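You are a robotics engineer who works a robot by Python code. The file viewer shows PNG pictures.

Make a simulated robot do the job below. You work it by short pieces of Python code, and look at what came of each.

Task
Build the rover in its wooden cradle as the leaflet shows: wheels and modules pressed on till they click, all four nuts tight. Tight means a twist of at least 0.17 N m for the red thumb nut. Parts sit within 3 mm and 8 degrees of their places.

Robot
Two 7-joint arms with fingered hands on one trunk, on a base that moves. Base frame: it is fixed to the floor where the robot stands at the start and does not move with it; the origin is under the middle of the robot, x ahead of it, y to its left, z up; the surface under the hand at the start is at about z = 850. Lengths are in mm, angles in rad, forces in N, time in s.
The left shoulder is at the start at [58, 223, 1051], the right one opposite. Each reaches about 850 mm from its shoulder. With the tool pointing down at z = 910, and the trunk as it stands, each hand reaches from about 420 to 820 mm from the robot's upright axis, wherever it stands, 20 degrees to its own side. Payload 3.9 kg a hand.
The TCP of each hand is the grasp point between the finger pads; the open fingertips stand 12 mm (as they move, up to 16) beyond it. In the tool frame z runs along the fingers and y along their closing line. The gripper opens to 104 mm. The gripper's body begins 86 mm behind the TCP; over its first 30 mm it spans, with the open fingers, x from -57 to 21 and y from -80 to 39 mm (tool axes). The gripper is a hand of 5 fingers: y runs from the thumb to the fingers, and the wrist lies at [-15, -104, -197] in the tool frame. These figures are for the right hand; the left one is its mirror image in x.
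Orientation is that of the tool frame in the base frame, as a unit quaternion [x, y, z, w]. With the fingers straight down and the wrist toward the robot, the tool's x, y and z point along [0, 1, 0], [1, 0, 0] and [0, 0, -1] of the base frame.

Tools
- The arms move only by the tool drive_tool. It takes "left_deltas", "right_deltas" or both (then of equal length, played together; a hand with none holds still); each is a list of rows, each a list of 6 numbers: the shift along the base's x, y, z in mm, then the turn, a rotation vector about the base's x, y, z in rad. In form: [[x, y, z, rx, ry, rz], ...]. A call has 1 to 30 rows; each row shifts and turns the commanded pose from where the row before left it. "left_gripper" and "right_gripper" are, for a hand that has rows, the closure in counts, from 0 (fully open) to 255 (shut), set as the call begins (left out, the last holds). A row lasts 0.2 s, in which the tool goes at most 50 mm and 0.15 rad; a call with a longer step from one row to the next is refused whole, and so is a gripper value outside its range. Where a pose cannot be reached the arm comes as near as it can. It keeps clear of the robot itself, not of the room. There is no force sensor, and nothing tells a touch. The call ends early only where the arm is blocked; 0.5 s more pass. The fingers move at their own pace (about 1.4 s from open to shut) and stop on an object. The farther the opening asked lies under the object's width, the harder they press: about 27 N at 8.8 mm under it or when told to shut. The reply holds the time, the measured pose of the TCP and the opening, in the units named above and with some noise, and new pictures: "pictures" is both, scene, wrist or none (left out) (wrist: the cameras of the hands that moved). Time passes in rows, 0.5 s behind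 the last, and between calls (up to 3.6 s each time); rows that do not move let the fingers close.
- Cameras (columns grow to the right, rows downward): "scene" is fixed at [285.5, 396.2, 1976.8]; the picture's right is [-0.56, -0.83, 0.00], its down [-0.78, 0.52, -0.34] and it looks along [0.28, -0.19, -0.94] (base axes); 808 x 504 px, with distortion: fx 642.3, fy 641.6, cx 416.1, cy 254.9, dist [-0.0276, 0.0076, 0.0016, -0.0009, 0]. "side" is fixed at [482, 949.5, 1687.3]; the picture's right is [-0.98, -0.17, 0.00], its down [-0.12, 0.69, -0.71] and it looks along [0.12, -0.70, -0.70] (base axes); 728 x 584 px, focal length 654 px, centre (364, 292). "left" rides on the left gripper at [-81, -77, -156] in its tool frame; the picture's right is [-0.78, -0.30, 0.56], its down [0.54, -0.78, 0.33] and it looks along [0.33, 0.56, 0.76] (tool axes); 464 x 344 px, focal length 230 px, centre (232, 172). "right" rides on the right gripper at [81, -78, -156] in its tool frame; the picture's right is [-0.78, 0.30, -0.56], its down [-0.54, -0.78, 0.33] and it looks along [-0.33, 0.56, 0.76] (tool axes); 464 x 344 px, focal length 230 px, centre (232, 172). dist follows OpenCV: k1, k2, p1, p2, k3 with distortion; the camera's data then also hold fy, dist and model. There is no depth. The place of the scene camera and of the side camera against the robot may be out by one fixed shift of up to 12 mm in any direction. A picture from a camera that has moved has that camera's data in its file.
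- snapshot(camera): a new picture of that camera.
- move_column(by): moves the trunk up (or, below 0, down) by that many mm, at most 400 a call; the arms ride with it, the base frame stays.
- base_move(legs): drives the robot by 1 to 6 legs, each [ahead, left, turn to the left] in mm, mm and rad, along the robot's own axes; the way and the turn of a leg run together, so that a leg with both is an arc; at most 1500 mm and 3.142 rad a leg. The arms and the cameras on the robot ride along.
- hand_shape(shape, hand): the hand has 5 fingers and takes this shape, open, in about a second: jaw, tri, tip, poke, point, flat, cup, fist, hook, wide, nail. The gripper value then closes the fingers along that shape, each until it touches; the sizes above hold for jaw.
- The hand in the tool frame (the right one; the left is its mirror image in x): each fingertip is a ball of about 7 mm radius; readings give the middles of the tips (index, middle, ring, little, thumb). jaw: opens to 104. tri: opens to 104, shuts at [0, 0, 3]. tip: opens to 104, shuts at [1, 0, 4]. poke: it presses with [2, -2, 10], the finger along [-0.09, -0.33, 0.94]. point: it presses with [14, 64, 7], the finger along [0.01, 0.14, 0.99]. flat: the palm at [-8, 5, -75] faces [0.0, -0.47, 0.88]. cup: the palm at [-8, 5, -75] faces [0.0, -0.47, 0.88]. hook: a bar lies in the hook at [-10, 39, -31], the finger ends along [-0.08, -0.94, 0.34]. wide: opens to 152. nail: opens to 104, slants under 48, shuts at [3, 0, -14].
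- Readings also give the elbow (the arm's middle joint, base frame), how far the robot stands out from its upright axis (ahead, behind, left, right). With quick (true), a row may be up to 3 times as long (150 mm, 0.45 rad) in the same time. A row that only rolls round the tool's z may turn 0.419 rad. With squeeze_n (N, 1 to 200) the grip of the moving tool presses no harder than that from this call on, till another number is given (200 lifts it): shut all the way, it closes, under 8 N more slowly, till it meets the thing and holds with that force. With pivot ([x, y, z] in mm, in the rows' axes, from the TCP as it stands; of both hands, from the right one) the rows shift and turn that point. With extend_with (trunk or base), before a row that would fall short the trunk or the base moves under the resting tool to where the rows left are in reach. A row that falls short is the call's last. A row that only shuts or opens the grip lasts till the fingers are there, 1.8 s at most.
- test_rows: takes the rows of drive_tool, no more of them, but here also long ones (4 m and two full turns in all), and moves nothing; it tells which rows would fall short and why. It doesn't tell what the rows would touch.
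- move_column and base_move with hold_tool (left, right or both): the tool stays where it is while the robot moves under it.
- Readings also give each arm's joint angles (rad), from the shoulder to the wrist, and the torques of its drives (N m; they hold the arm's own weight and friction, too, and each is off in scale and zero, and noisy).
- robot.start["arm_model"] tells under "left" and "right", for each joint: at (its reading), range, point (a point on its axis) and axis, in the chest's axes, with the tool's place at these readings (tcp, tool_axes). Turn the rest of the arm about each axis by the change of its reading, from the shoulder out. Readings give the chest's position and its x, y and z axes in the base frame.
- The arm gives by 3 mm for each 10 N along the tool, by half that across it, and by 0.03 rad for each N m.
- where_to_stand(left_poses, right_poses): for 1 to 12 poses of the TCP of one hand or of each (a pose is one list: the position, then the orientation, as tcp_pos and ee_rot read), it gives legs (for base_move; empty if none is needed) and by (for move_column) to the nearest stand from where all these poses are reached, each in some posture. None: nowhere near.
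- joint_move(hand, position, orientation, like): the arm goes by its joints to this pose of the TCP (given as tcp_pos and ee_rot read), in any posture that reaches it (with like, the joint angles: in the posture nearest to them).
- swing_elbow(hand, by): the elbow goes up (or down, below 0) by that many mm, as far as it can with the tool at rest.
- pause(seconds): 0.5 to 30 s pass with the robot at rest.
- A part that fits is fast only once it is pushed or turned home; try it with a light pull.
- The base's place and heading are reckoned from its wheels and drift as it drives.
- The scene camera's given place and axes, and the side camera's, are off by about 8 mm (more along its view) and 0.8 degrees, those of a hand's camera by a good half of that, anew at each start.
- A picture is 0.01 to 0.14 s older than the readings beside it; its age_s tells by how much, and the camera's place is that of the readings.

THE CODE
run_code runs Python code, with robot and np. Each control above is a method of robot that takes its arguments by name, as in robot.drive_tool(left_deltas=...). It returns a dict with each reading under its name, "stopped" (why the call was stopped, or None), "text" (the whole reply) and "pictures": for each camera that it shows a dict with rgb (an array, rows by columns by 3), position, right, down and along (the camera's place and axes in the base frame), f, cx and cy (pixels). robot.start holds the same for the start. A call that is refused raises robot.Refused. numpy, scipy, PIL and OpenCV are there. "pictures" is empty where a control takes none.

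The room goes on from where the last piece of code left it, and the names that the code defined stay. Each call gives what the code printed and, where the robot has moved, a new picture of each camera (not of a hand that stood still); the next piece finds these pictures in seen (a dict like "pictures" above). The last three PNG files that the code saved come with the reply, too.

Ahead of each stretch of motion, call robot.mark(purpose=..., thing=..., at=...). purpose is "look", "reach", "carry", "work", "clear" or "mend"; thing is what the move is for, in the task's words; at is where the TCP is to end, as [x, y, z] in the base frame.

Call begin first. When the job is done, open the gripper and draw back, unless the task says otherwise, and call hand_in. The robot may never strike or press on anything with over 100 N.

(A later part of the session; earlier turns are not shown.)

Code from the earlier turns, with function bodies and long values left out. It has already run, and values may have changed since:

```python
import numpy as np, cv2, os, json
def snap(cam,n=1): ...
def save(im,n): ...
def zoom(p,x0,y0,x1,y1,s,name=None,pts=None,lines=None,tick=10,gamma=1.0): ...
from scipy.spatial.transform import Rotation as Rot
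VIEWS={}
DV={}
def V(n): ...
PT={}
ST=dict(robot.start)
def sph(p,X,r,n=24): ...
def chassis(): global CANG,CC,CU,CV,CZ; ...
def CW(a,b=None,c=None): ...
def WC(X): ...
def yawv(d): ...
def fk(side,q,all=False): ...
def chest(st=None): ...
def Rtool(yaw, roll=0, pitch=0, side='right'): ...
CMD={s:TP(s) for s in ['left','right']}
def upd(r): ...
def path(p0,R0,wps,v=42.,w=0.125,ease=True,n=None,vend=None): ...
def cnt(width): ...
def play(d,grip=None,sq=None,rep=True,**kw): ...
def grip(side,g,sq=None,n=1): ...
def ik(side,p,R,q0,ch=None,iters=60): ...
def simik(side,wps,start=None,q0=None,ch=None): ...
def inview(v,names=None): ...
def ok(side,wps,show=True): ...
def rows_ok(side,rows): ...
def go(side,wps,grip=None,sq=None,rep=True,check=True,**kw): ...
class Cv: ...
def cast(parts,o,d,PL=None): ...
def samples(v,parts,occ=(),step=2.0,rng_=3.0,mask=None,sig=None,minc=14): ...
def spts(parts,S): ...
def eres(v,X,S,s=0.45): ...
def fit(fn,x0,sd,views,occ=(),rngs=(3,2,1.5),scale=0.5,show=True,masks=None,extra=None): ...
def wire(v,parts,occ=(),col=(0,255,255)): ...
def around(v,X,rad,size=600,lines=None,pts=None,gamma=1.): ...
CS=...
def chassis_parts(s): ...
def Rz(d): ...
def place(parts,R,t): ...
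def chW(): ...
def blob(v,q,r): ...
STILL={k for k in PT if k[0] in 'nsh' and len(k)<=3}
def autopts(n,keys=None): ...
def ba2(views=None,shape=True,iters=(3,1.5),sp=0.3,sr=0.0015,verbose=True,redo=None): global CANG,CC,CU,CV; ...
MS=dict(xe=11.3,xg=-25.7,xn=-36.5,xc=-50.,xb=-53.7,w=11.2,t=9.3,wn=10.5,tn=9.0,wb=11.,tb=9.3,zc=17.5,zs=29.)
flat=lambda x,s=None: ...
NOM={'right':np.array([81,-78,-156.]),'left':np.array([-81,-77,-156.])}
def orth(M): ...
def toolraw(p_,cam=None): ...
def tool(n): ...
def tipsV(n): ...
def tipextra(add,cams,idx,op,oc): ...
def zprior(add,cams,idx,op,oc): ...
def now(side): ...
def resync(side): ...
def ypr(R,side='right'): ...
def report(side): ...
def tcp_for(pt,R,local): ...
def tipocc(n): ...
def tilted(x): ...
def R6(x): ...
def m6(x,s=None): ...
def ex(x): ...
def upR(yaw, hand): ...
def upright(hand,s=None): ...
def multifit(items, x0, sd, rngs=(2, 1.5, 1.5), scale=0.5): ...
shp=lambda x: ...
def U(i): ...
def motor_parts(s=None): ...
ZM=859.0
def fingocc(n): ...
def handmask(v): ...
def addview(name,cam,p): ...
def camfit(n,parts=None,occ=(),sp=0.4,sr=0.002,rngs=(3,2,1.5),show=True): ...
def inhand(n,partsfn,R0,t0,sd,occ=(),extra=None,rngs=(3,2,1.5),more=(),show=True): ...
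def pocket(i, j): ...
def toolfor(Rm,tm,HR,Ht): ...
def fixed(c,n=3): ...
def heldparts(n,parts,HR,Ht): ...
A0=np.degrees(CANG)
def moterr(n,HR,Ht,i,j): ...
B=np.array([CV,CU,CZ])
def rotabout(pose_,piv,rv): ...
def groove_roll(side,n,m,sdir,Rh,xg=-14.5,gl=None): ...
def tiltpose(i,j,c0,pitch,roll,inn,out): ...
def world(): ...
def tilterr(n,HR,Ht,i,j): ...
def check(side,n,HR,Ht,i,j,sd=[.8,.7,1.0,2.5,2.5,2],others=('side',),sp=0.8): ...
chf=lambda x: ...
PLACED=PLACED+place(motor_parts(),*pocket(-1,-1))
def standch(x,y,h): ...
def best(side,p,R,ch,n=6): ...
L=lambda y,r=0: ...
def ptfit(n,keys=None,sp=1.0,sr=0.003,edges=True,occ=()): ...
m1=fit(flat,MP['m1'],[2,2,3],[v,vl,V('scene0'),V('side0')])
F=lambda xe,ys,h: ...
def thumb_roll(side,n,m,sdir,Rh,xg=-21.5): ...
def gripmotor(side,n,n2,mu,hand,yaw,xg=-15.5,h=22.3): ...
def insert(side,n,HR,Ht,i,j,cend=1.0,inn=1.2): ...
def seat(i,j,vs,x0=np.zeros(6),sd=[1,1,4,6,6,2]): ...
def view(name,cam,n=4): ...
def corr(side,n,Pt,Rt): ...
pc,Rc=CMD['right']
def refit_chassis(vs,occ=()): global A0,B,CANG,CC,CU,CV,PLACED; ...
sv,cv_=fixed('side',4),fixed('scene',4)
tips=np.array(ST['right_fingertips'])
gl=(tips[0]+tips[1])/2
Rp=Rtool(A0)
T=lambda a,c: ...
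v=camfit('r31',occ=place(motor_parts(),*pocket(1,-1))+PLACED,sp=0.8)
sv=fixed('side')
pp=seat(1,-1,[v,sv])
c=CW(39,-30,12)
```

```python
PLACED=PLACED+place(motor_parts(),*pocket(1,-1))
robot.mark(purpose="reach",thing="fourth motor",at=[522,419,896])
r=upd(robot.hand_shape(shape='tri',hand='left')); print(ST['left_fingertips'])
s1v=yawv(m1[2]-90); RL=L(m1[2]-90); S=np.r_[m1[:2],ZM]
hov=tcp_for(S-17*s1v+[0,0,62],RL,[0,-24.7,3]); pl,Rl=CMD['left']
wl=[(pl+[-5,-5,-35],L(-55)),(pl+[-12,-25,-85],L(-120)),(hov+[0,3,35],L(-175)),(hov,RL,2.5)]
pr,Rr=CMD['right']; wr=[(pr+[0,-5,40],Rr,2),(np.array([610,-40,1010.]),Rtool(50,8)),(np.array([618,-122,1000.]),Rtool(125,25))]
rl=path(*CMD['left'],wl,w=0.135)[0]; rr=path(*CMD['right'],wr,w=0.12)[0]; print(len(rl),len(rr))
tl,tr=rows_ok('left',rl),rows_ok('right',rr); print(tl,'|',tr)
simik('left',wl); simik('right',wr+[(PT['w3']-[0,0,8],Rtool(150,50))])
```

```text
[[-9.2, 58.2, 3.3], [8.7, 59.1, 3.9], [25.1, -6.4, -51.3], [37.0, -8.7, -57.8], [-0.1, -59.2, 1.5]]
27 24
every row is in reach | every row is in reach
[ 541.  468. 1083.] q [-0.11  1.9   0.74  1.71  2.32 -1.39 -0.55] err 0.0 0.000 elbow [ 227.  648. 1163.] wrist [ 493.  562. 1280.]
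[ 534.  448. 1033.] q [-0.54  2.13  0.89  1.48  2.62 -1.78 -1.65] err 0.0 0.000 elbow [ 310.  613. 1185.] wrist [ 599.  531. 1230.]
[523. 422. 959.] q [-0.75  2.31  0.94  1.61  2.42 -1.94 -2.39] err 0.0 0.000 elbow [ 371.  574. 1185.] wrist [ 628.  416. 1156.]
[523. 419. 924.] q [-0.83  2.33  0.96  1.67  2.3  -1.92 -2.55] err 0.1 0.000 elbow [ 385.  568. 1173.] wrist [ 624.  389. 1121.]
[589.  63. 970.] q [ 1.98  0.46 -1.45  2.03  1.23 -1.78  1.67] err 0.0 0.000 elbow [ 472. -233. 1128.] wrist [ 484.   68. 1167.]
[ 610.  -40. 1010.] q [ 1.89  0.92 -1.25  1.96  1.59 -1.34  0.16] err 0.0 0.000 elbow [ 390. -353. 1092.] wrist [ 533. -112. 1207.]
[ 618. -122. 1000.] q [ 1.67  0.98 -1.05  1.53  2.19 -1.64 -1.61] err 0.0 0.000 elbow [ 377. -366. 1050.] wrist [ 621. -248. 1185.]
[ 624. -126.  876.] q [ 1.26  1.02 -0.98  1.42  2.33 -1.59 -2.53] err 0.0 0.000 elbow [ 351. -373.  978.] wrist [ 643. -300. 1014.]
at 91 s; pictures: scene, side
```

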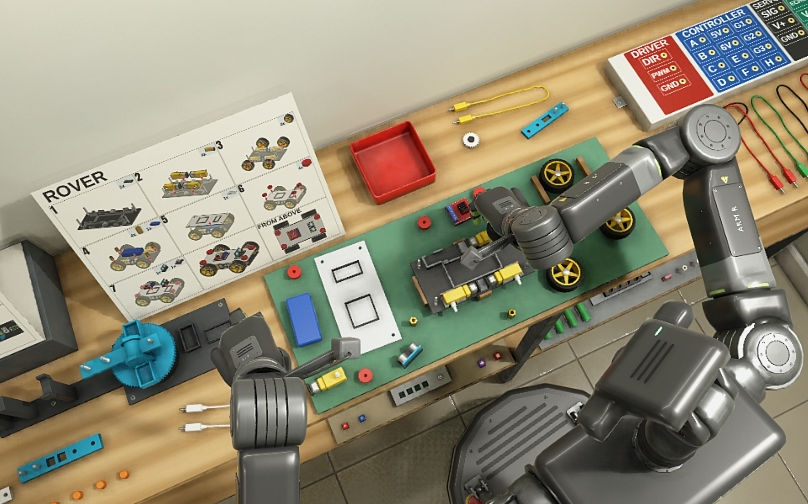

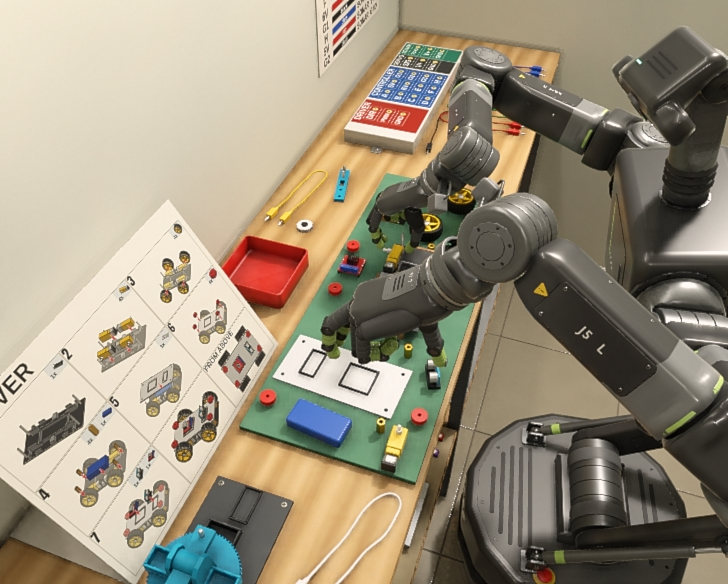

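```python
e1=yawv(m1[2]); G=S+20.4*s1v-21.5*e1
later=[(hov-[0,0,30],RL),(tcp_for(S+32*s1v+[0,0,31],RL,[0,-24.7,3]),RL),(G+[0,0,42],RL),(G+[0,0,20],RL),(G+[0,0,90],L(-180)),(np.array([570,300,965.]),L(-95)),(CW(39,40,45),L(A0)),(CW(39,40,21),L(A0))]
good=ok('left',wl+later); print(good)
if good:
    play({'left':rl,'right':rr},{'left':cnt(34),'right':cnt(86)})
    print(ST['left_joint angles'],ST['right_joint angles'],ST['left_fingertips'])
    vl=view('l32','left'); vl=ptfit('l32'); v=view('r32','right'); v=ptfit('r32')
    m1b=fit(flat,m1,[2,2,3],[vl])
    save(around(vl,S-15*e1+[0,0,15],60,700,lines=wire(vl,flat(m1b))+[sph(vl,X,7) for X in tipsV('l32')[[0,1,4]]]),'a.png')
```

```text
TEST: left hand would fall short: row 11, 12 (row 11: joint 1, 2 at its end (1 is at the shoulder); short by 13.0 mm and 0.122 rad; another posture of the arm reaches the last pose; with extend_with the robot looks for a place from which the rows are in reach)
False
at 91 s; pictures: scene, side
```

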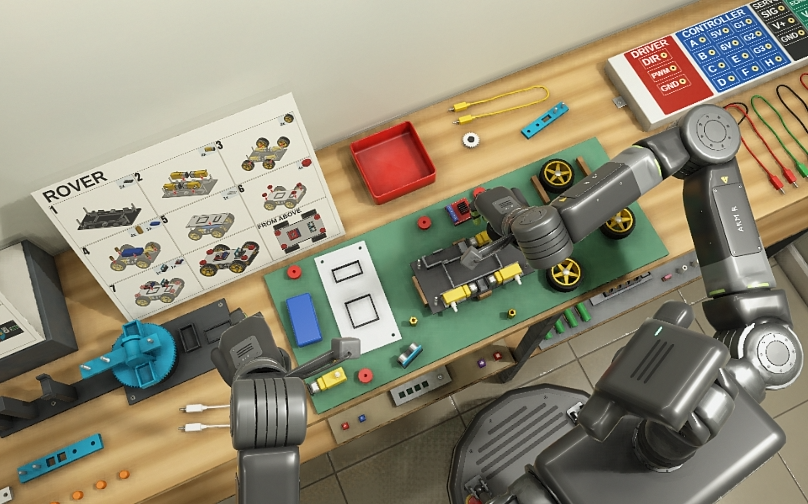

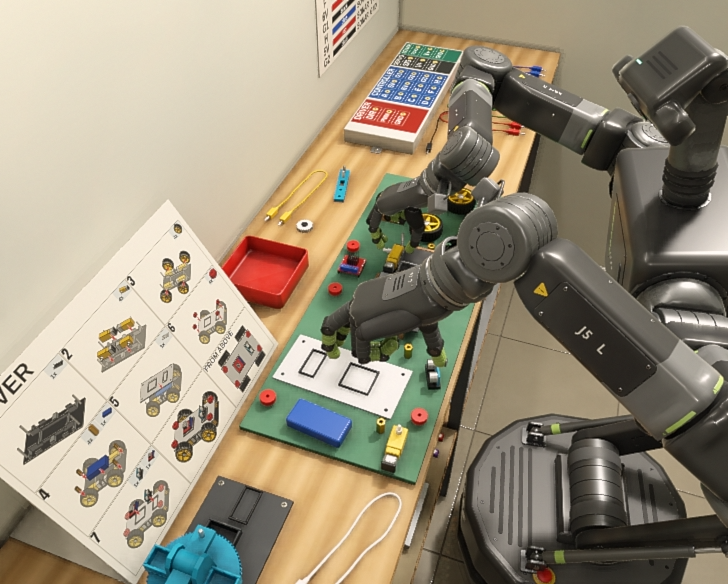

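```python
q0=np.array(ST['left_joint angles']); Pj=hov+[0,0,45]
q1,ep,er,pts=ik('left',Pj,RL,[2.4,0.75,-2.3,1.7,2.3,-1.8,-2.6]); print(q1,ep,er,pts[3])
c,Rc=chest()
for t in np.linspace(0,1,9):
    p,R,pts,_=fk('left',q0+(q1-q0)*t,True); p=c+Rc@p; R=Rc@R; print(p.round(),'cam',(p+R@NOM['left']).round(),R[:,2],'elbow',(c+Rc@pts[3]).round())
simik('left',later,start=(Pj,RL),q0=q1);
```

```text
[ 2.49  0.74 -2.32  1.63  2.41 -1.95 -2.62] 0.01796555178770821 7.167092244495897e-05 [ 373.33  552.28 1214.37]
[ 544.  472. 1120.] cam [ 468.  390. 1277.] [-0. -0. -1.] elbow [ 198.  632. 1207.]
[ 510.  534. 1070.] cam [ 436.  468. 1234.] [-0.11  0.01 -0.99] elbow [ 171.  655. 1154.]
[ 492.  548. 1010.] cam [ 413.  517. 1182.] [-0.17  0.01 -0.99] elbow [ 174.  667. 1098.]
[495. 525. 960.] cam [ 410.  543. 1131.] [-0.15  0.02 -0.99] elbow [ 205.  670. 1054.]
[507. 480. 928.] cam [ 434.  549. 1091.] [-0.07  0.03 -1.  ] elbow [ 255.  661. 1034.]
[520. 434. 915.] cam [ 480.  539. 1070.] [ 0.02 -0.   -1.  ] elbow [ 309.  644. 1043.]
[526. 401. 917.] cam [ 534.  517. 1070.] [ 0.07 -0.04 -1.  ] elbow [ 355.  619. 1081.]
[528. 396. 933.] cam [ 581.  494. 1089.] [ 0.06 -0.04 -1.  ] elbow [ 379.  588. 1142.]
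[523. 419. 969.] cam [ 611.  488. 1125.] [ 0. -0. -1.] elbow [ 373.  552. 1214.]
[523. 419. 894.] q [ 2.31  0.78 -2.28  1.69  2.29 -1.82 -2.59] err 0.0 0.000 elbow [ 390.  563. 1174.] wrist [ 624.  389. 1091.]
[475. 426. 893.] q [ 2.38  0.91 -2.3   1.89  2.27 -1.8  -2.5 ] err 0.0 0.000 elbow [ 358.  591. 1170.] wrist [ 576.  396. 1090.]
[514. 442. 901.] q [ 2.36  0.85 -2.3   1.71  2.26 -1.86 -2.61] err 0.0 0.000 elbow [ 373.  579. 1174.] wrist [ 615.  412. 1098.]
[514. 442. 879.] q [ 2.31  0.85 -2.3   1.72  2.23 -1.82 -2.61] err 0.0 0.000 elbow [ 378.  580. 1163.] wrist [ 615.  412. 1076.]
[514. 442. 949.] q [ 2.46  0.85 -2.31  1.66  2.38 -1.93 -2.52] err 0.0 0.000 elbow [ 360.  579. 1192.] wrist [ 618.  427. 1146.]
[570. 300. 965.] q [ 2.55  0.83 -2.35  1.76  2.67 -1.07 -1.2 ] err 0.0 0.000 elbow [ 349.  574. 1212.] wrist [ 594.  403. 1162.]
[606. 150. 929.] q [ 2.81  0.03 -2.56  2.02  1.66 -0.43  1.56] err 0.0 0.000 elbow [ 350.  340. 1333.] wrist [ 506.  184. 1126.]
[606. 150. 905.] q [ 2.75  0.02 -2.57  2.03  1.48 -0.43  1.73] err 0.0 0.000 elbow [ 366.  338. 1322.] wrist [ 506.  184. 1102.]
at 91 s; pictures: none, as the robot has not moved
```

```python
Pj=np.array([535,452,1030.]); Rj=L(-110)
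q1,ep,er,pts=ik('left',Pj,Rj,[2.3,1.1,-2.0,1.5,2.5,-1.6,-1.5]); print(q1,ep,er,pts[3])
print([round(float((c+Rc@fk('left',q0+(q1-q0)*t)[0])[2])) for t in np.linspace(0,1,9)])
robot.mark(purpose="reach",thing="fourth motor",at=[522,419,896])
r=upd(robot.joint_move(hand='left',position=Pj.tolist(),orientation=Rot.from_matrix(Rj).as_quat().tolist(),like=q1.tolist()))
CMD['left']=(now('left')[0],Rj); report('left'); print(ST['left_joint angles'],ST['left_elbow'])
wl=[(hov+[0,3,35],L(-172)),(hov,RL,2.5)]
print(ok('left',wl+later))
```

```text
[ 2.43  1.13 -1.98  1.52  2.5  -1.76 -1.41] 0.05437207804608971 0.00018858629300361692 [ 305.08  630.57 1147.4 ]
[1120, 1097, 1063, 1030, 1006, 994, 996, 1008, 1030]
left t=96.0 at [ 536.2   451.78 1028.86] err [0. 0. 0.] rot err [0.07 0.14 0.29] read-cam [-1.6   0.42  2.54] w 102.0 stop None
[2.367, 1.141, -1.848, 1.525, 2.475, -1.792, -1.353] [310.6, 635.3, 1132.8]
True
at 96 s; pictures: scene, left, side
```

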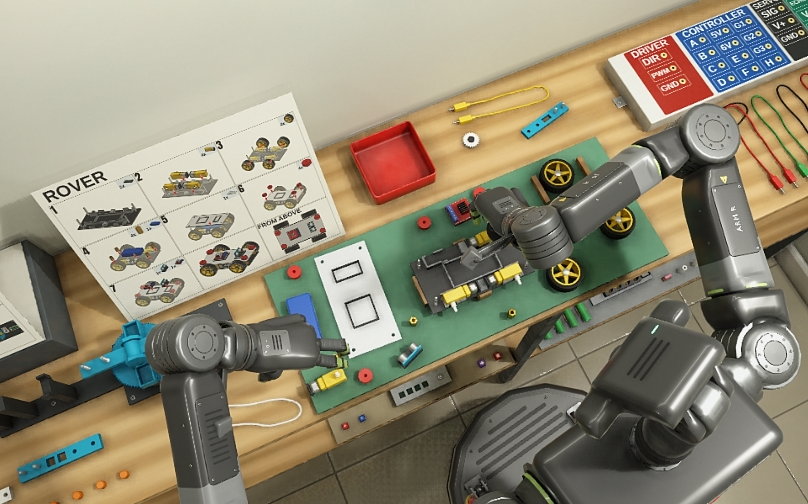

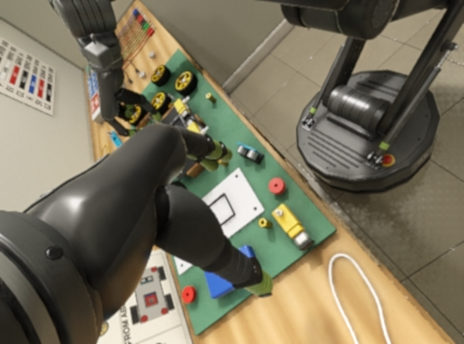

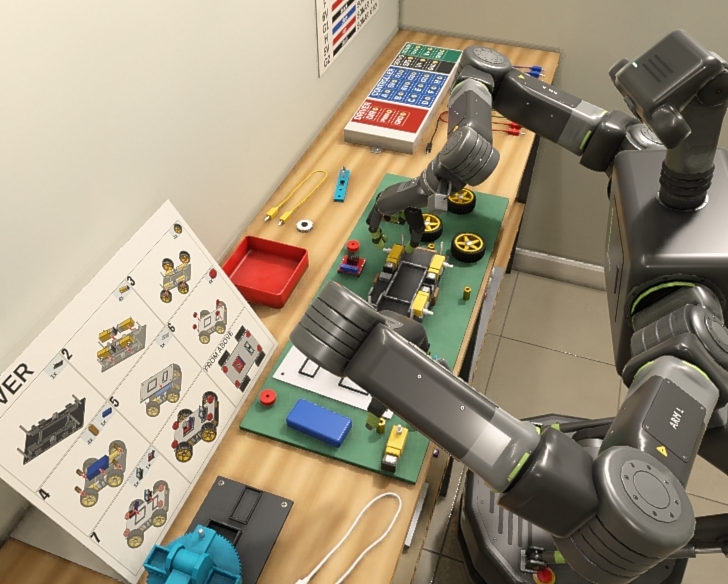

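```python
vl=view('l32','left'); vl=ptfit('l32',edges=False)
rl=path(*CMD['left'],wl,w=0.12)[0]; rr=path(*CMD['right'],wr,w=0.135)[0]
tl,tr=rows_ok('left',rl),rows_ok('right',rr); print(tl,'|',tr,len(rl),len(rr))
assert tl.startswith('every') and tr.startswith('every')
play({'left':rl,'right':rr},{'left':cnt(34),'right':cnt(86)})
print(ST['left_joint angles'],ST['right_joint angles'],ST['left_fingertips'])
vl=view('l33','left'); vl=ptfit('l33',edges=False); v=view('r33','right'); v=ptfit('r33')
m1b=fit(flat,m1,[2,2,3],[vl])
save(around(vl,S-15*e1+[0,0,15],75,800,pts=inview(vl,sorted(STILL)),lines=wire(vl,flat(m1))+[sph(vl,X,7) for X in tipsV('l33')[[0,1,4]]]),'a.png')
```

```text
ptfit l32 ['hNL', 'hNR', 'n2', 's1'] edges 0 shift [ 0.11 -0.26  0.22] rms 0.06
every row is in reach | every row is in reach 13 21
left t=101.4 at [523.36 418.47 923.55] err [ 0.29 -0.16 -0.45] rot err [-0.16  0.49  0.34] read-cam [-1.56  1.13  1.15] w 33.6 stop None
right t=101.4 at [ 618.88 -121.95 1000.  ] err [0.88 0.05 0.  ] rot err [0.22 0.09 0.26] read-cam [-0.18 -1.05  0.4 ] w 86.0 stop None
[2.185, 0.862, -1.983, 1.679, 2.243, -2.009, -2.464] [1.698, 0.991, -1.079, 1.532, 2.213, -1.635, -1.62] [[-8.5, 23.7, 3.7], [8.3, 24.3, 3.9], [25.3, -6.5, -54.6], [36.1, -9.4, -61.9], [-0.1, -24.2, 2.3]]
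ptfit l33 ['hNL', 'hNR', 's1', 's2'] edges 0 shift [ 0.42 -0.64  0.76] rms 0.07
ptfit r33 ['n3', 'n4', 's3', 's4'] edges 307 shift [-0.07  1.37  0.73] rms 0.79
fit [530.32 416.83 -98.41] sd [0.18 0.22 0.82] [(134, 0.26)]
at 101 s; pictures: scene, right, left, side, a.png
```

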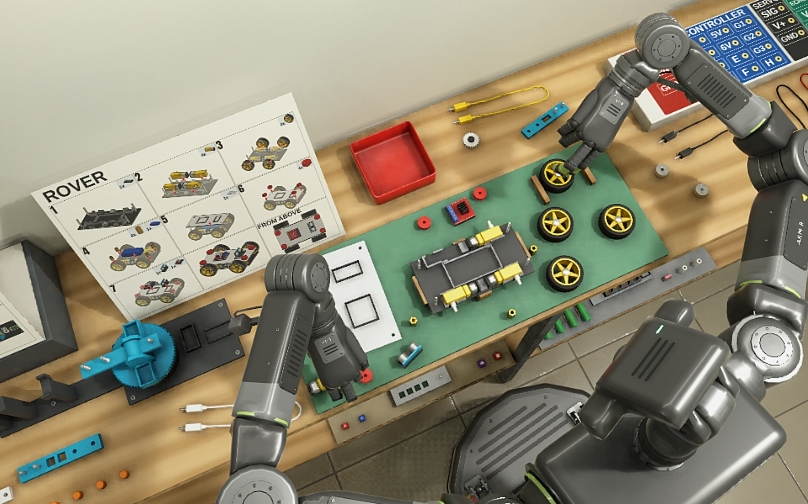

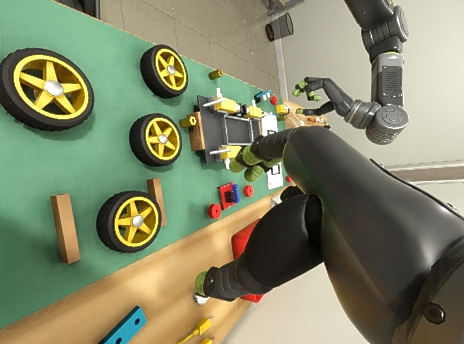

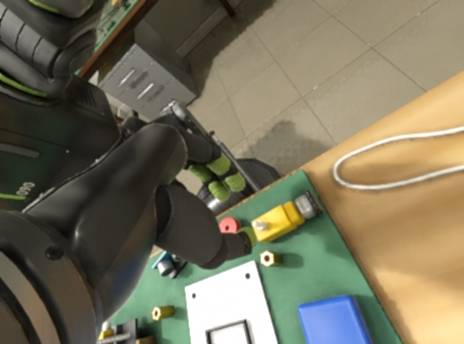

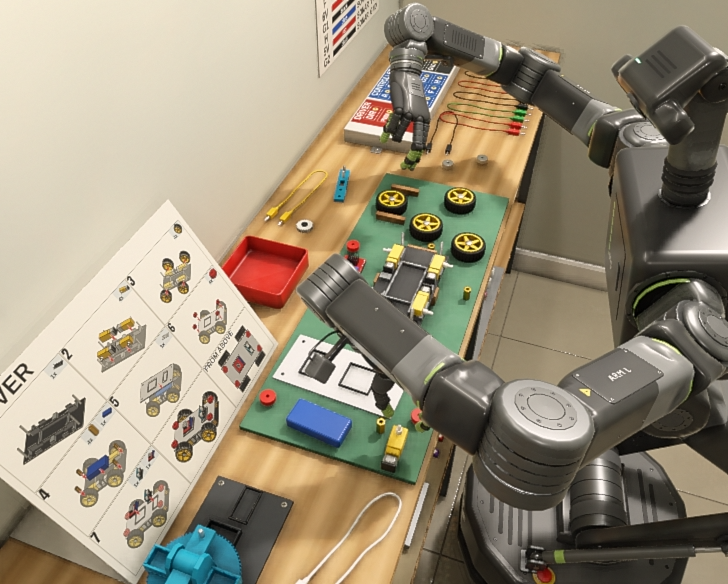

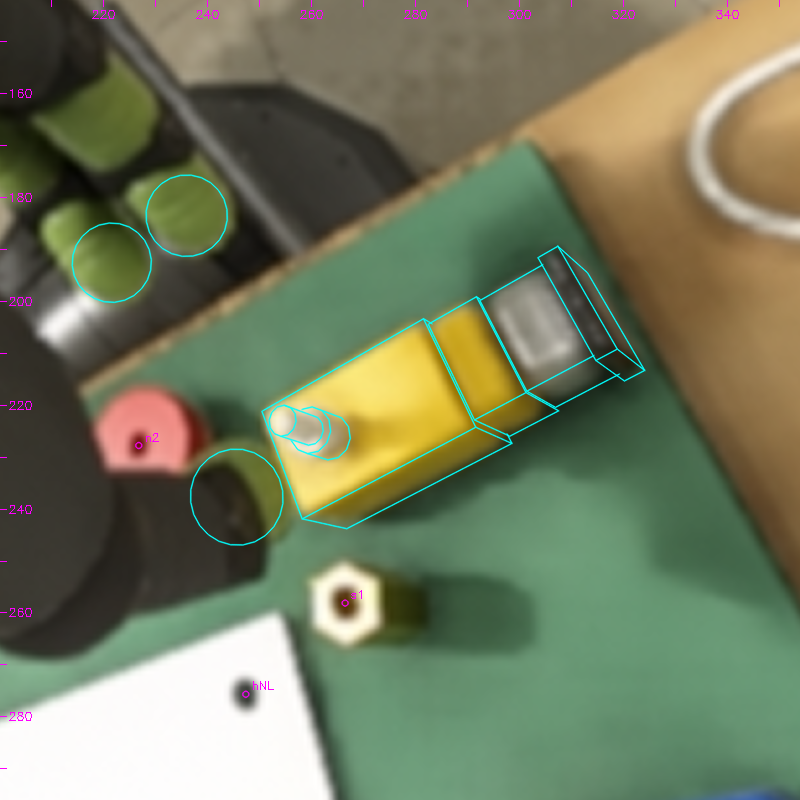

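```python
m1=(m1+m1b)/2; s1v=yawv(m1[2]-90); RL=L(m1[2]-90); S=np.r_[m1[:2],ZM]
w=thumb_roll('left','l33',m1,s1v,RL); th=np.array(ST['left_fingertips'][4]); off=CMD['left'][0]-tool('l33')[0]
w=[(tcp_for(S-16*s1v+[0,0,46],RL,th)+off,RL,2),(tcp_for(S-15*s1v+[0,0,35],RL,th)+off,RL,2.2)]+[(w[0][0],RL,1.3)]+w[1:]
robot.mark(purpose="work",thing="fourth motor, rolled onto its narrow side",at=w[-1][0].round().tolist())
go('left',w,v=14); print(ST['left_joint angles'])
vl=view('l34','left'); vl=ptfit('l34',edges=False)
mu=fit(upright(-1),[*(m1[:2]+20.4*s1v[:2]),m1[2]],[3,3,5],[vl],rngs=(4,3,2,1.5))
save(around(vl,np.r_[mu[:2],ZM+10]-20*yawv(mu[2]),55,600,lines=wire(vl,upright(-1)(mu))),'a.png')
```

```text
left t=105.5 at [512.77 442.93 902.4 ] err [0.09 0.74 1.71] rot err [-0.09  0.06  0.14] read-cam [-1.77  0.27 -1.  ] w 33.2 stop None
[2.161, 0.946, -1.99, 1.735, 2.171, -1.998, -2.498]
ptfit l34 ['hNL', 'hNR', 's1'] edges 0 shift [ 0.19 -1.14  0.42] rms 0.05
fit [510.39 419.52 -97.25] sd [0.31 0.24 0.8 ] [(89, 0.47)]
at 106 s; pictures: scene, left, side, a.png
```

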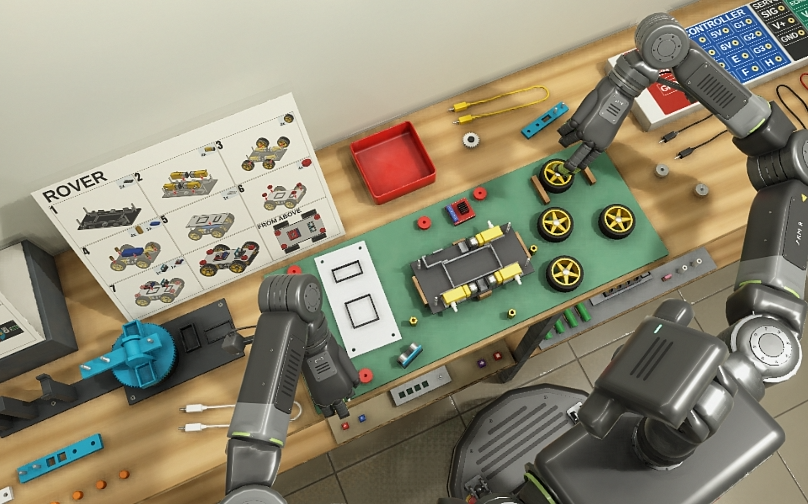

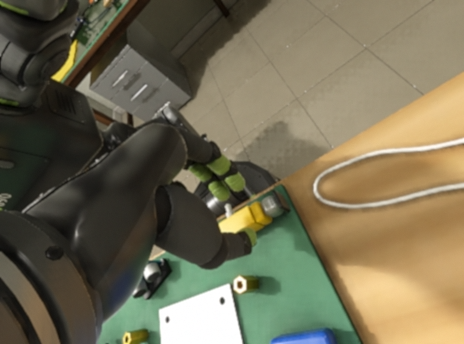

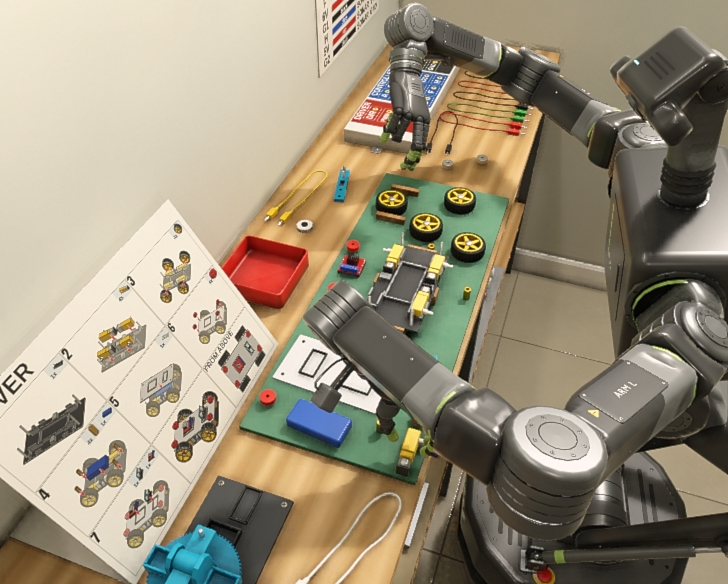

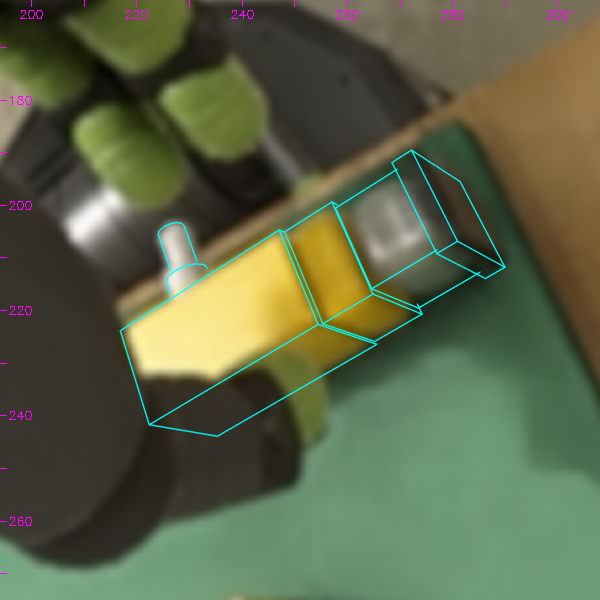

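```python
def gripmotor(side,n,n2,mu,hand,yaw,xg=-15.5,h=22.3,edges=True):
    Rg=Rtool(yaw); G=np.r_[mu[:2],ZM+h]+xg*yawv(mu[2]); pc,Rc=corr(side,n,G,Rg)
    go(side,[(pc+[0,0,9],Rc,1.5),(pc-[0,0,0.0],Rc,2)],v=10,rep=False); grip(side,255,sq=18)
    v=view(n2,side); v=ptfit(n2,edges=edges); xm=fit(upright(hand),mu,[2,2,2],[v,fixed('side')]); p,R=tool(n2); print(ST[side+'_fingertips'])
    return R.T@upR(xm[2],hand),R.T@(np.r_[xm[:2],ZM+MS['w']]-p)
robot.mark(purpose="reach",thing="fourth motor",at=[513,441,881])
HR,Ht=gripmotor('left','l34','l35',mu,-1,mu[2]-90,xg=-21.5,h=21.7,edges=False); print(HR,Ht)
refit_chassis([fixed('scene')])
Pt,Rt=toolfor(*tiltpose(1,1,21,3,7,-0.5,1.0),HR,Ht); p0,R0=CMD['left']
robot.mark(purpose="carry",thing="fourth motor",at=toolfor(*pocket(1,1),HR,Ht)[0].round().tolist())
go('left',[(p0+[0,0,35],R0,2),(p0+[10,-25,70],L(-165)),(np.array([570,300,968.]),L(-95)),(Pt+[0,22,34],Rz(-14)@Rt),(Pt,Rt,2.5)],w=0.135)
HR,Ht=check('left','l36',HR,Ht,1,1,others=())
```

```text
left t=108.2 at [512.9  440.81 878.57] err [ 0.07 -0.44  0.01] rot err [-0.21  0.26  0.08] read-cam [-1.5   0.89  0.93] w 13.9 stop None
ptfit l35 ['hNL', 'hNR', 's1'] edges 0 shift [-0.2  -0.85  0.98] rms 0.07
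fit [510.44 419.7  -98.48] sd [0.33 0.27 0.77] [(50, 0.55), (75, 0.46)]
[[-8.9, 11.1, 3.6], [8.9, 13.4, 4.0], [25.1, -6.8, -57.4], [35.6, -8.4, -63.9], [-0.4, -16.2, 3.8]]
[[ 1.    0.   -0.02]
 [ 0.02  0.    1.  ]
 [ 0.   -1.    0.  ]] [20.35 -0.37  9.52]
fit [ 0.02 -0.1   0.  ] sd [0.11 0.14 0.11] [(620, 0.22)]
chassis [560.85 117.7  884.16] -10.279245399733158
left t=114.1 at [609.39 149.78 924.59] err [-0.59 -0.26 -0.89] rot err [-0.15  0.01  0.01] read-cam [0.01 0.22 0.91] w 11.1 stop None
camfit l36 1046 med 0.31 tool shift [-1.47  2.18  2.47]
c0 22.58 pitch 3.01 roll 7.07 inn 1.90 out 2.52 yaw -0.17
fit [ 0.03 -0.36  0.34 -0.12  0.63  0.33] sd [0.39 0.57 0.81 2.16 1.82 1.71] [(42, 0.33)]
c0 22.29 pitch 3.62 roll 6.96 inn 2.26 out 2.79 yaw -0.54
at 114 s; pictures: scene, left, side, a.png
```

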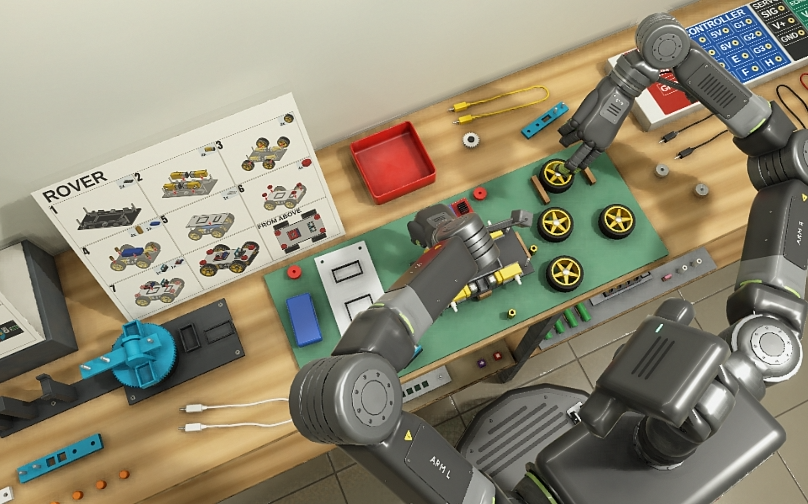

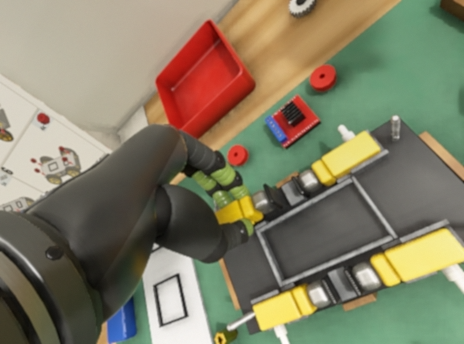

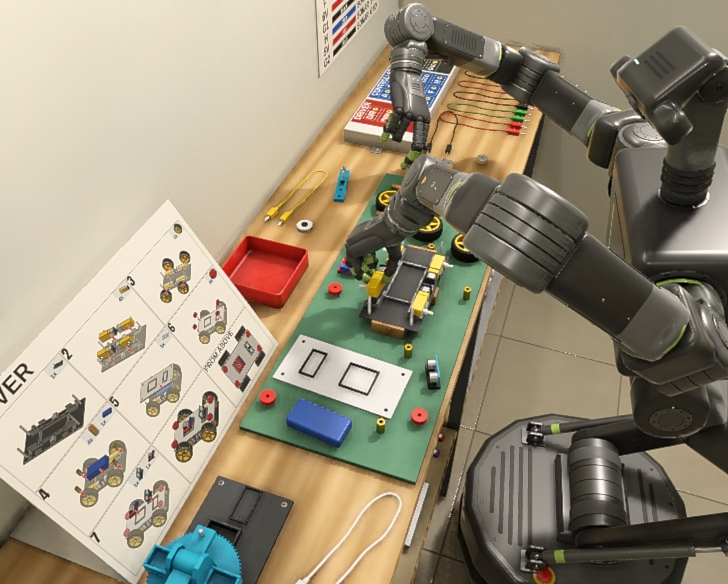

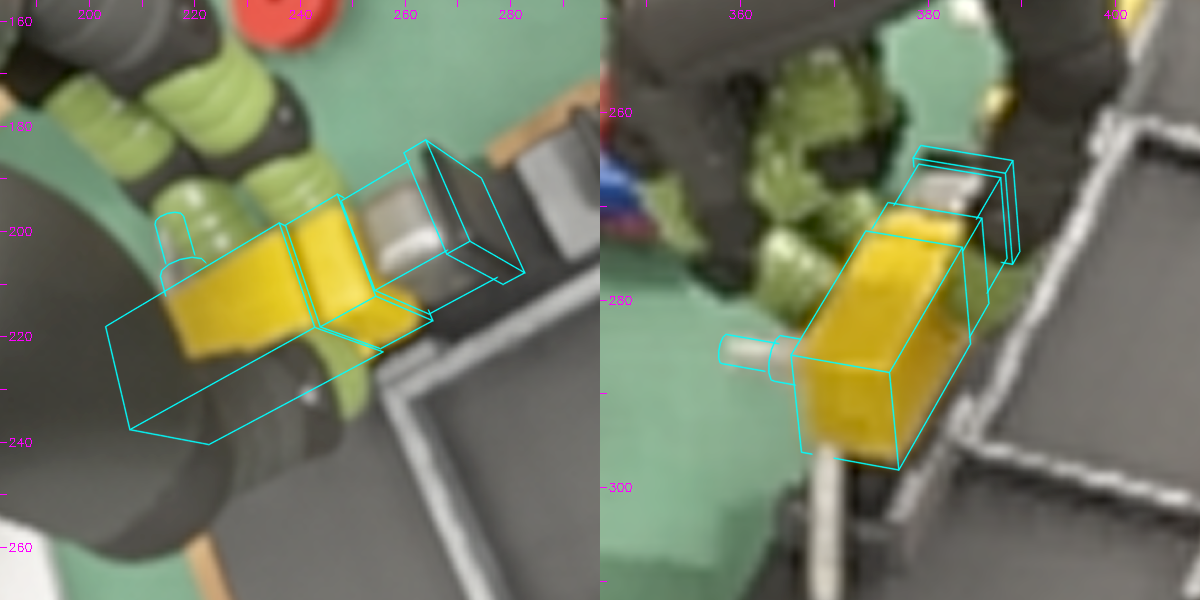

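```python
vl=ptfit('l36',sp=1.5); print(ST['left_fingertips'],np.array(ST['left_tcp_pos']),tool('l36')[0],np.degrees(DV['l36'][3:]))
sv=fixed('side',4)
HR,Ht,pp=inhand('l36',motor_parts(),HR,Ht,[1,1,1.5,3,3,2],occ=fingocc('l36')+world(),more=[sv]); tilterr('l36',HR,Ht,1,1)
print(HR,Ht)
a=zoom(vl,225,100,464,344,3.2,lines=wire(vl,chW(),PLACED+pp),pts=inview(vl,sorted(STILL)),gamma=.8); b=around(sv,pp[0].v.mean(0),50,a.shape[0],gamma=.7,lines=wire(sv,pp+chW()))
save(np.hstack([a,b]),'a.png')
```

```text
ptfit l36 ['n3', 'n4'] edges 1045 shift [-1.54  2.24  2.66] rms 0.1
[[-8.9, 11.1, 3.6], [9.2, 11.8, 3.9], [25.4, -3.7, -65.3], [36.2, -5.0, -71.0], [-1.4, -15.8, 2.2]] [609.4 150.  925.5] [607.85 152.02 927.25] [-0.02 -0.1   0.04]
fit [-0.24 -0.48 -0.5  -0.22  0.21  0.07] sd [0.35 0.44 0.6  1.73 1.64 1.2 ] [(44, 0.24), (43, 0.41)]
c0 23.01 pitch 3.78 roll 6.65 inn 2.63 out 2.63 yaw -0.63
[[ 1.   -0.01 -0.03]
 [ 0.03 -0.    1.  ]
 [-0.01 -1.   -0.  ]] [20.28 -1.01  9.06]
at 114 s; pictures: a.png
```

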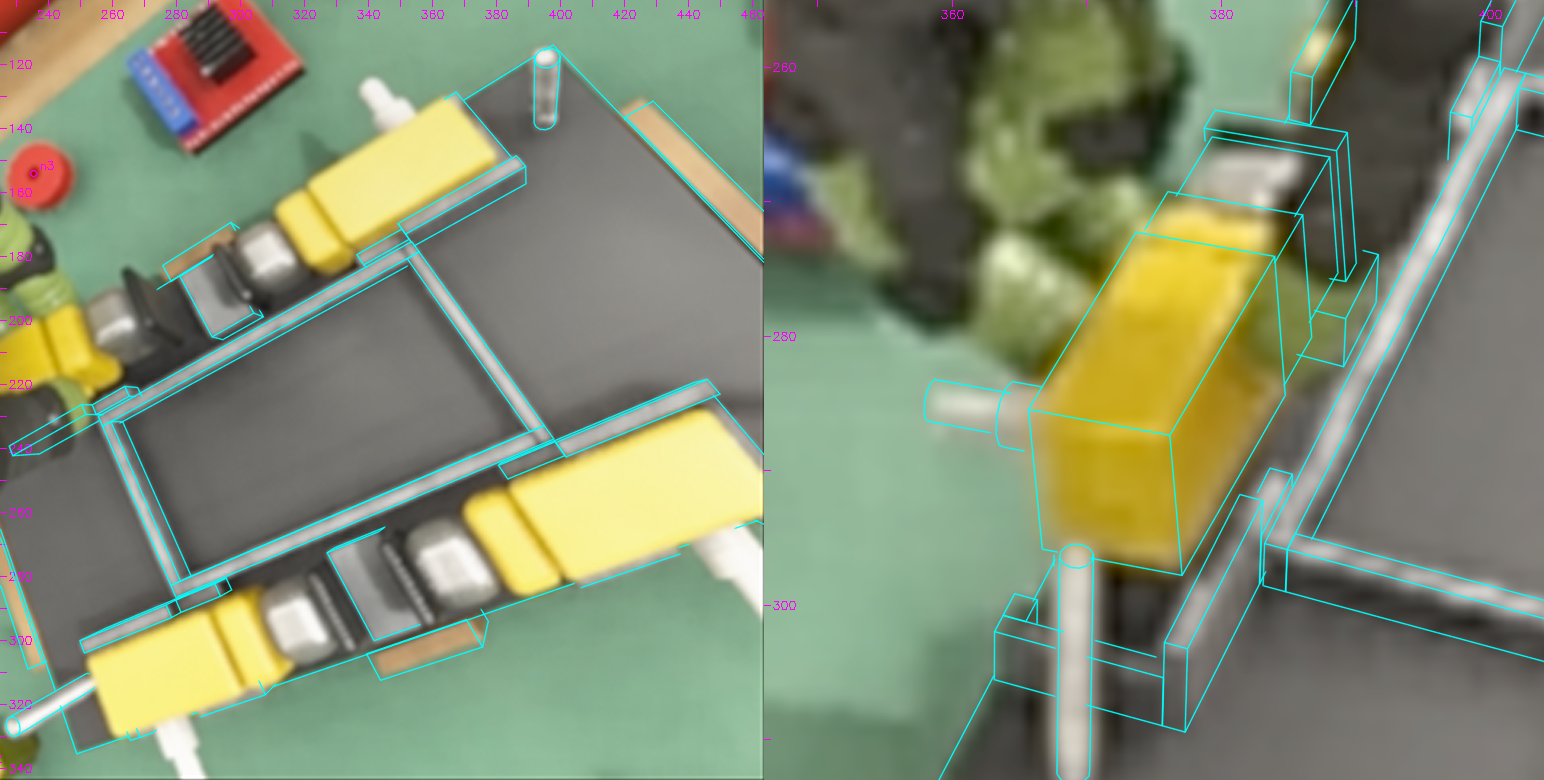

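```python
def insert2(side,n,HR,Ht,i,j):
    seq=[(19,3,7,-0.6,1.0,1.5),(12.5,3,7,-0.3,1.0,1.7),(6.0,3,7,0.5,1.0,2),(5.3,3,7,-1.7,-1.4,1.6),(3.0,1,3.5,-1.3,-0.9,1.4),(0.3,0,0.5,-0.3,-0.1,1.3)]
    return [(*corr(side,n,*toolfor(*tiltpose(i,j,*s[:5]),HR,Ht)),s[5]) for s in seq]
go('left',insert2('left','l36',HR,Ht,1,1))
DV['l37']=DV['l36'].copy()
HR2,Ht2=check('left','l37',HR,Ht,1,1,sd=[1,1,2,5,5,2],sp=1.5); print(ST['left_fingertips'])
```

```text
left t=116.8 at [610.19 148.23 904.53] err [-0.29 -0.34  1.47] rot err [-0.06 -0.19  0.02] read-cam [-0.09 -0.83  0.57] w 11.4 stop None
camfit l37 1022 med 0.26 tool shift [-1.51  2.06  1.75]
c0 1.75 pitch -0.01 roll 0.37 inn -0.72 out -0.31 yaw 0.14
fit [ 0.38 -0.03 -0.01  2.03  0.56 -0.04] sd [0.36 0.43 0.62 2.36 1.47 1.14] [(52, 0.39), (37, 0.26)]
c0 1.83 pitch 0.49 roll 2.42 inn 0.05 out 0.25 yaw 0.15
[[-8.9, 11.1, 3.6], [9.2, 11.8, 3.9], [25.4, -3.7, -65.3], [36.2, -5.0, -71.0], [-0.1, -16.9, 1.2]]
at 117 s; pictures: scene, left, side, a.png
```

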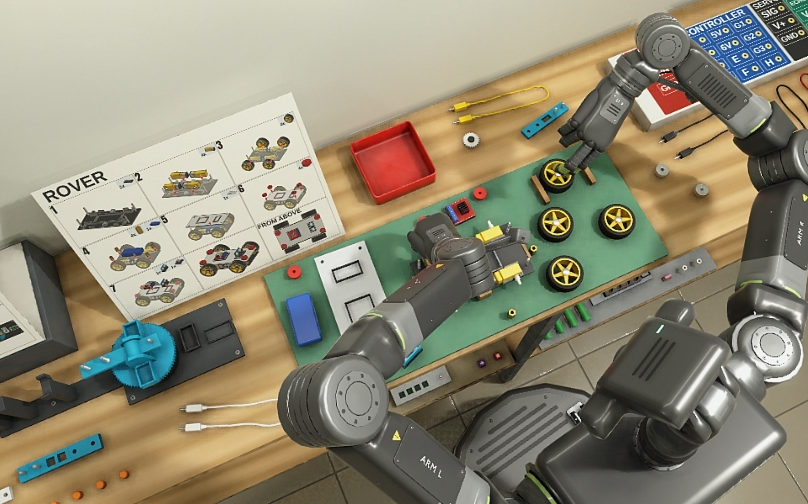

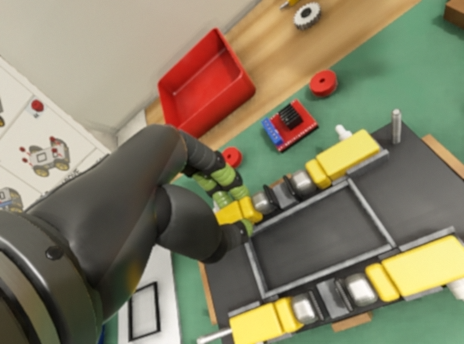

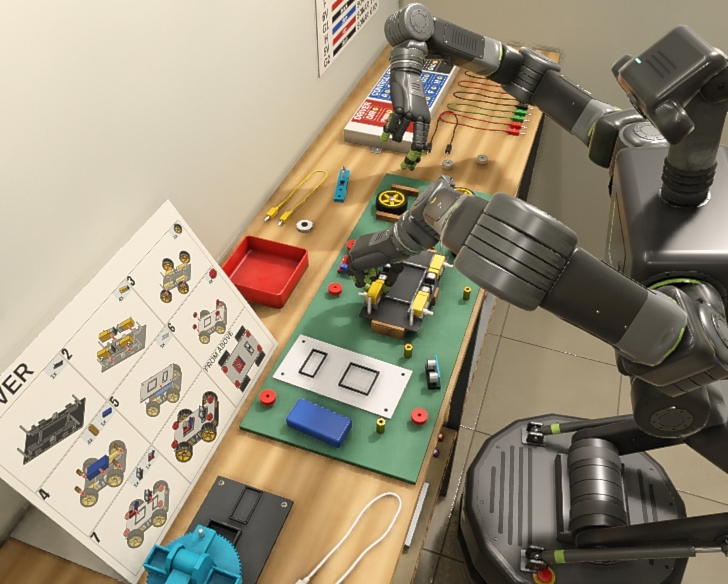

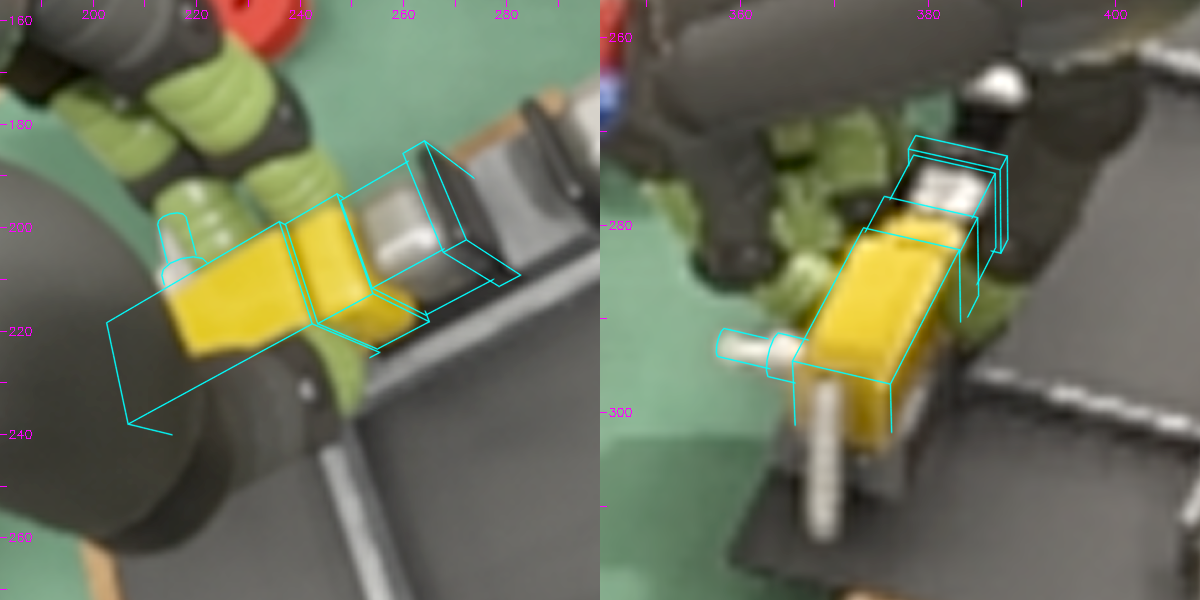

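```python
import inspect, time
sc=fixed('scene'); sd_=fixed('side')
save(cv2.resize(sc['rgb'],None,fx=1.5,fy=1.5,interpolation=cv2.INTER_CUBIC),'a.png'); save(cv2.resize(sd_['rgb'],None,fx=1.5,fy=1.5,interpolation=cv2.INTER_CUBIC),'b.png')
v=view('r34','right'); save(cv2.resize(v['rgb'],None,fx=2.5,fy=2.5,interpolation=cv2.INTER_CUBIC),'c.png')
print(ST['left_elbow'],ST['left_joint angles'],ST['right_joint angles'])
print({k:np.round(v_,1) for k,v_ in PT.items()})
print(STILL)
```

```text
[425.9, 433.2, 1251.3] [2.463, 0.323, -2.21, 2.019, 1.351, -0.887, 1.621] [1.698, 0.991, -1.079, 1.532, 2.213, -1.635, -1.62]
{'bFL': array([612.8, 198.5, 882.2]), 'bFR': array([584.8,  24.4, 882.3]), 'bNL': array([540. , 210.4, 882.2]), 'bNR': array([511.9,  36.5, 882.3]), 'cFL': array([628.2, 208. , 881.9]), 'cFR': array([597.3,  12.1, 881.9]), 'cNL': array([527.2, 223.6, 882.1]), 'cNR': array([496.3,  27.8, 881.9]), 'dFL': array([741.3, 343.1, 864.1]), 'dFR': array([720.3, 248.1, 864.1]), 'dNL': array([546.6, 386.7, 864.1]), 'dNR': array([525.9, 290.6, 864. ]), 'fbFL': array([634.8, 340.8, 867. ]), 'fbFR': array([624.8, 295.7, 867. ]), 'fbNL': array([588. , 351. , 866.9]), 'fbNR': array([577.9, 305.8, 866.9]), 'fsFL': array([701.5, 328. , 867. ]), 'fsFR': array([690.8, 279.1, 867. ]), 'fsNL': array([677.8, 333.3, 866.9]), 'fsNR': array([666.8, 284. , 867. ]), 'hFL': array([727.1, 334.3, 864. ]), 'hFR': array([711.3, 262.4, 863.9]), 'hNL': array([556.2, 372.1, 864. ]), 'hNR': array([540.3, 300.6, 863.9]), 'kF': array([600.6, 111.7, 891. ]), 'kN': array([523.9, 124. , 891.1]), 'm1': array([529.1, 417. , 896.2]), 'm2': array([661.8, 233. , 896.2]), 'm3': array([605. , -48. , 896.2]), 'm4': array([ 609. , -221.5,  896.2]), 'matFL': array([765.8, 436.5, 858. ]), 'matFR': array([ 654.5, -250.7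,  858. ]), 'matNL': array([497.4, 479.9, 858. ]), 'matNR': array([ 386.2, -206.3,  858. ]), 'n1': array([735.4, 386.6, 874. ]), 'n2': array([505.4, 378.7, 874.1]), 'n3': array([684.7, 137.9, 874.2]), 'n4': array([676.4,  16.9, 874.1]), 's1': array([558.5, 406.8, 883.1]), 's2': array([538.2, 259. , 883. ]), 's3': array([454.2, 108.1, 883.1]), 's4': array([528.8,   3.9, 883. ]), 'tFL': array([612.2, 198.5, 920.8]), 'tFR': array([584.7,  25.4, 920.8]), 'tNL': array([540. , 210.3, 921. ]), 'tNR': array([512.3,  36.8, 920.9]), 'w1': array([460.5, -15.8, 883.7]), 'w2': array([545.8, -60.9, 883.7]), 'w3': array([ 623.7, -125.7,  883.7]), 'w4': array([ 486.7, -159.4,  883.7])}
{'n3', 'n2', 's1', 'n1', 's4', 'hFR', 'n4', 's2', 's3', 'hFL', 'hNR', 'hNL'}
at 117 s; pictures: a.png, b.png, c.png
```

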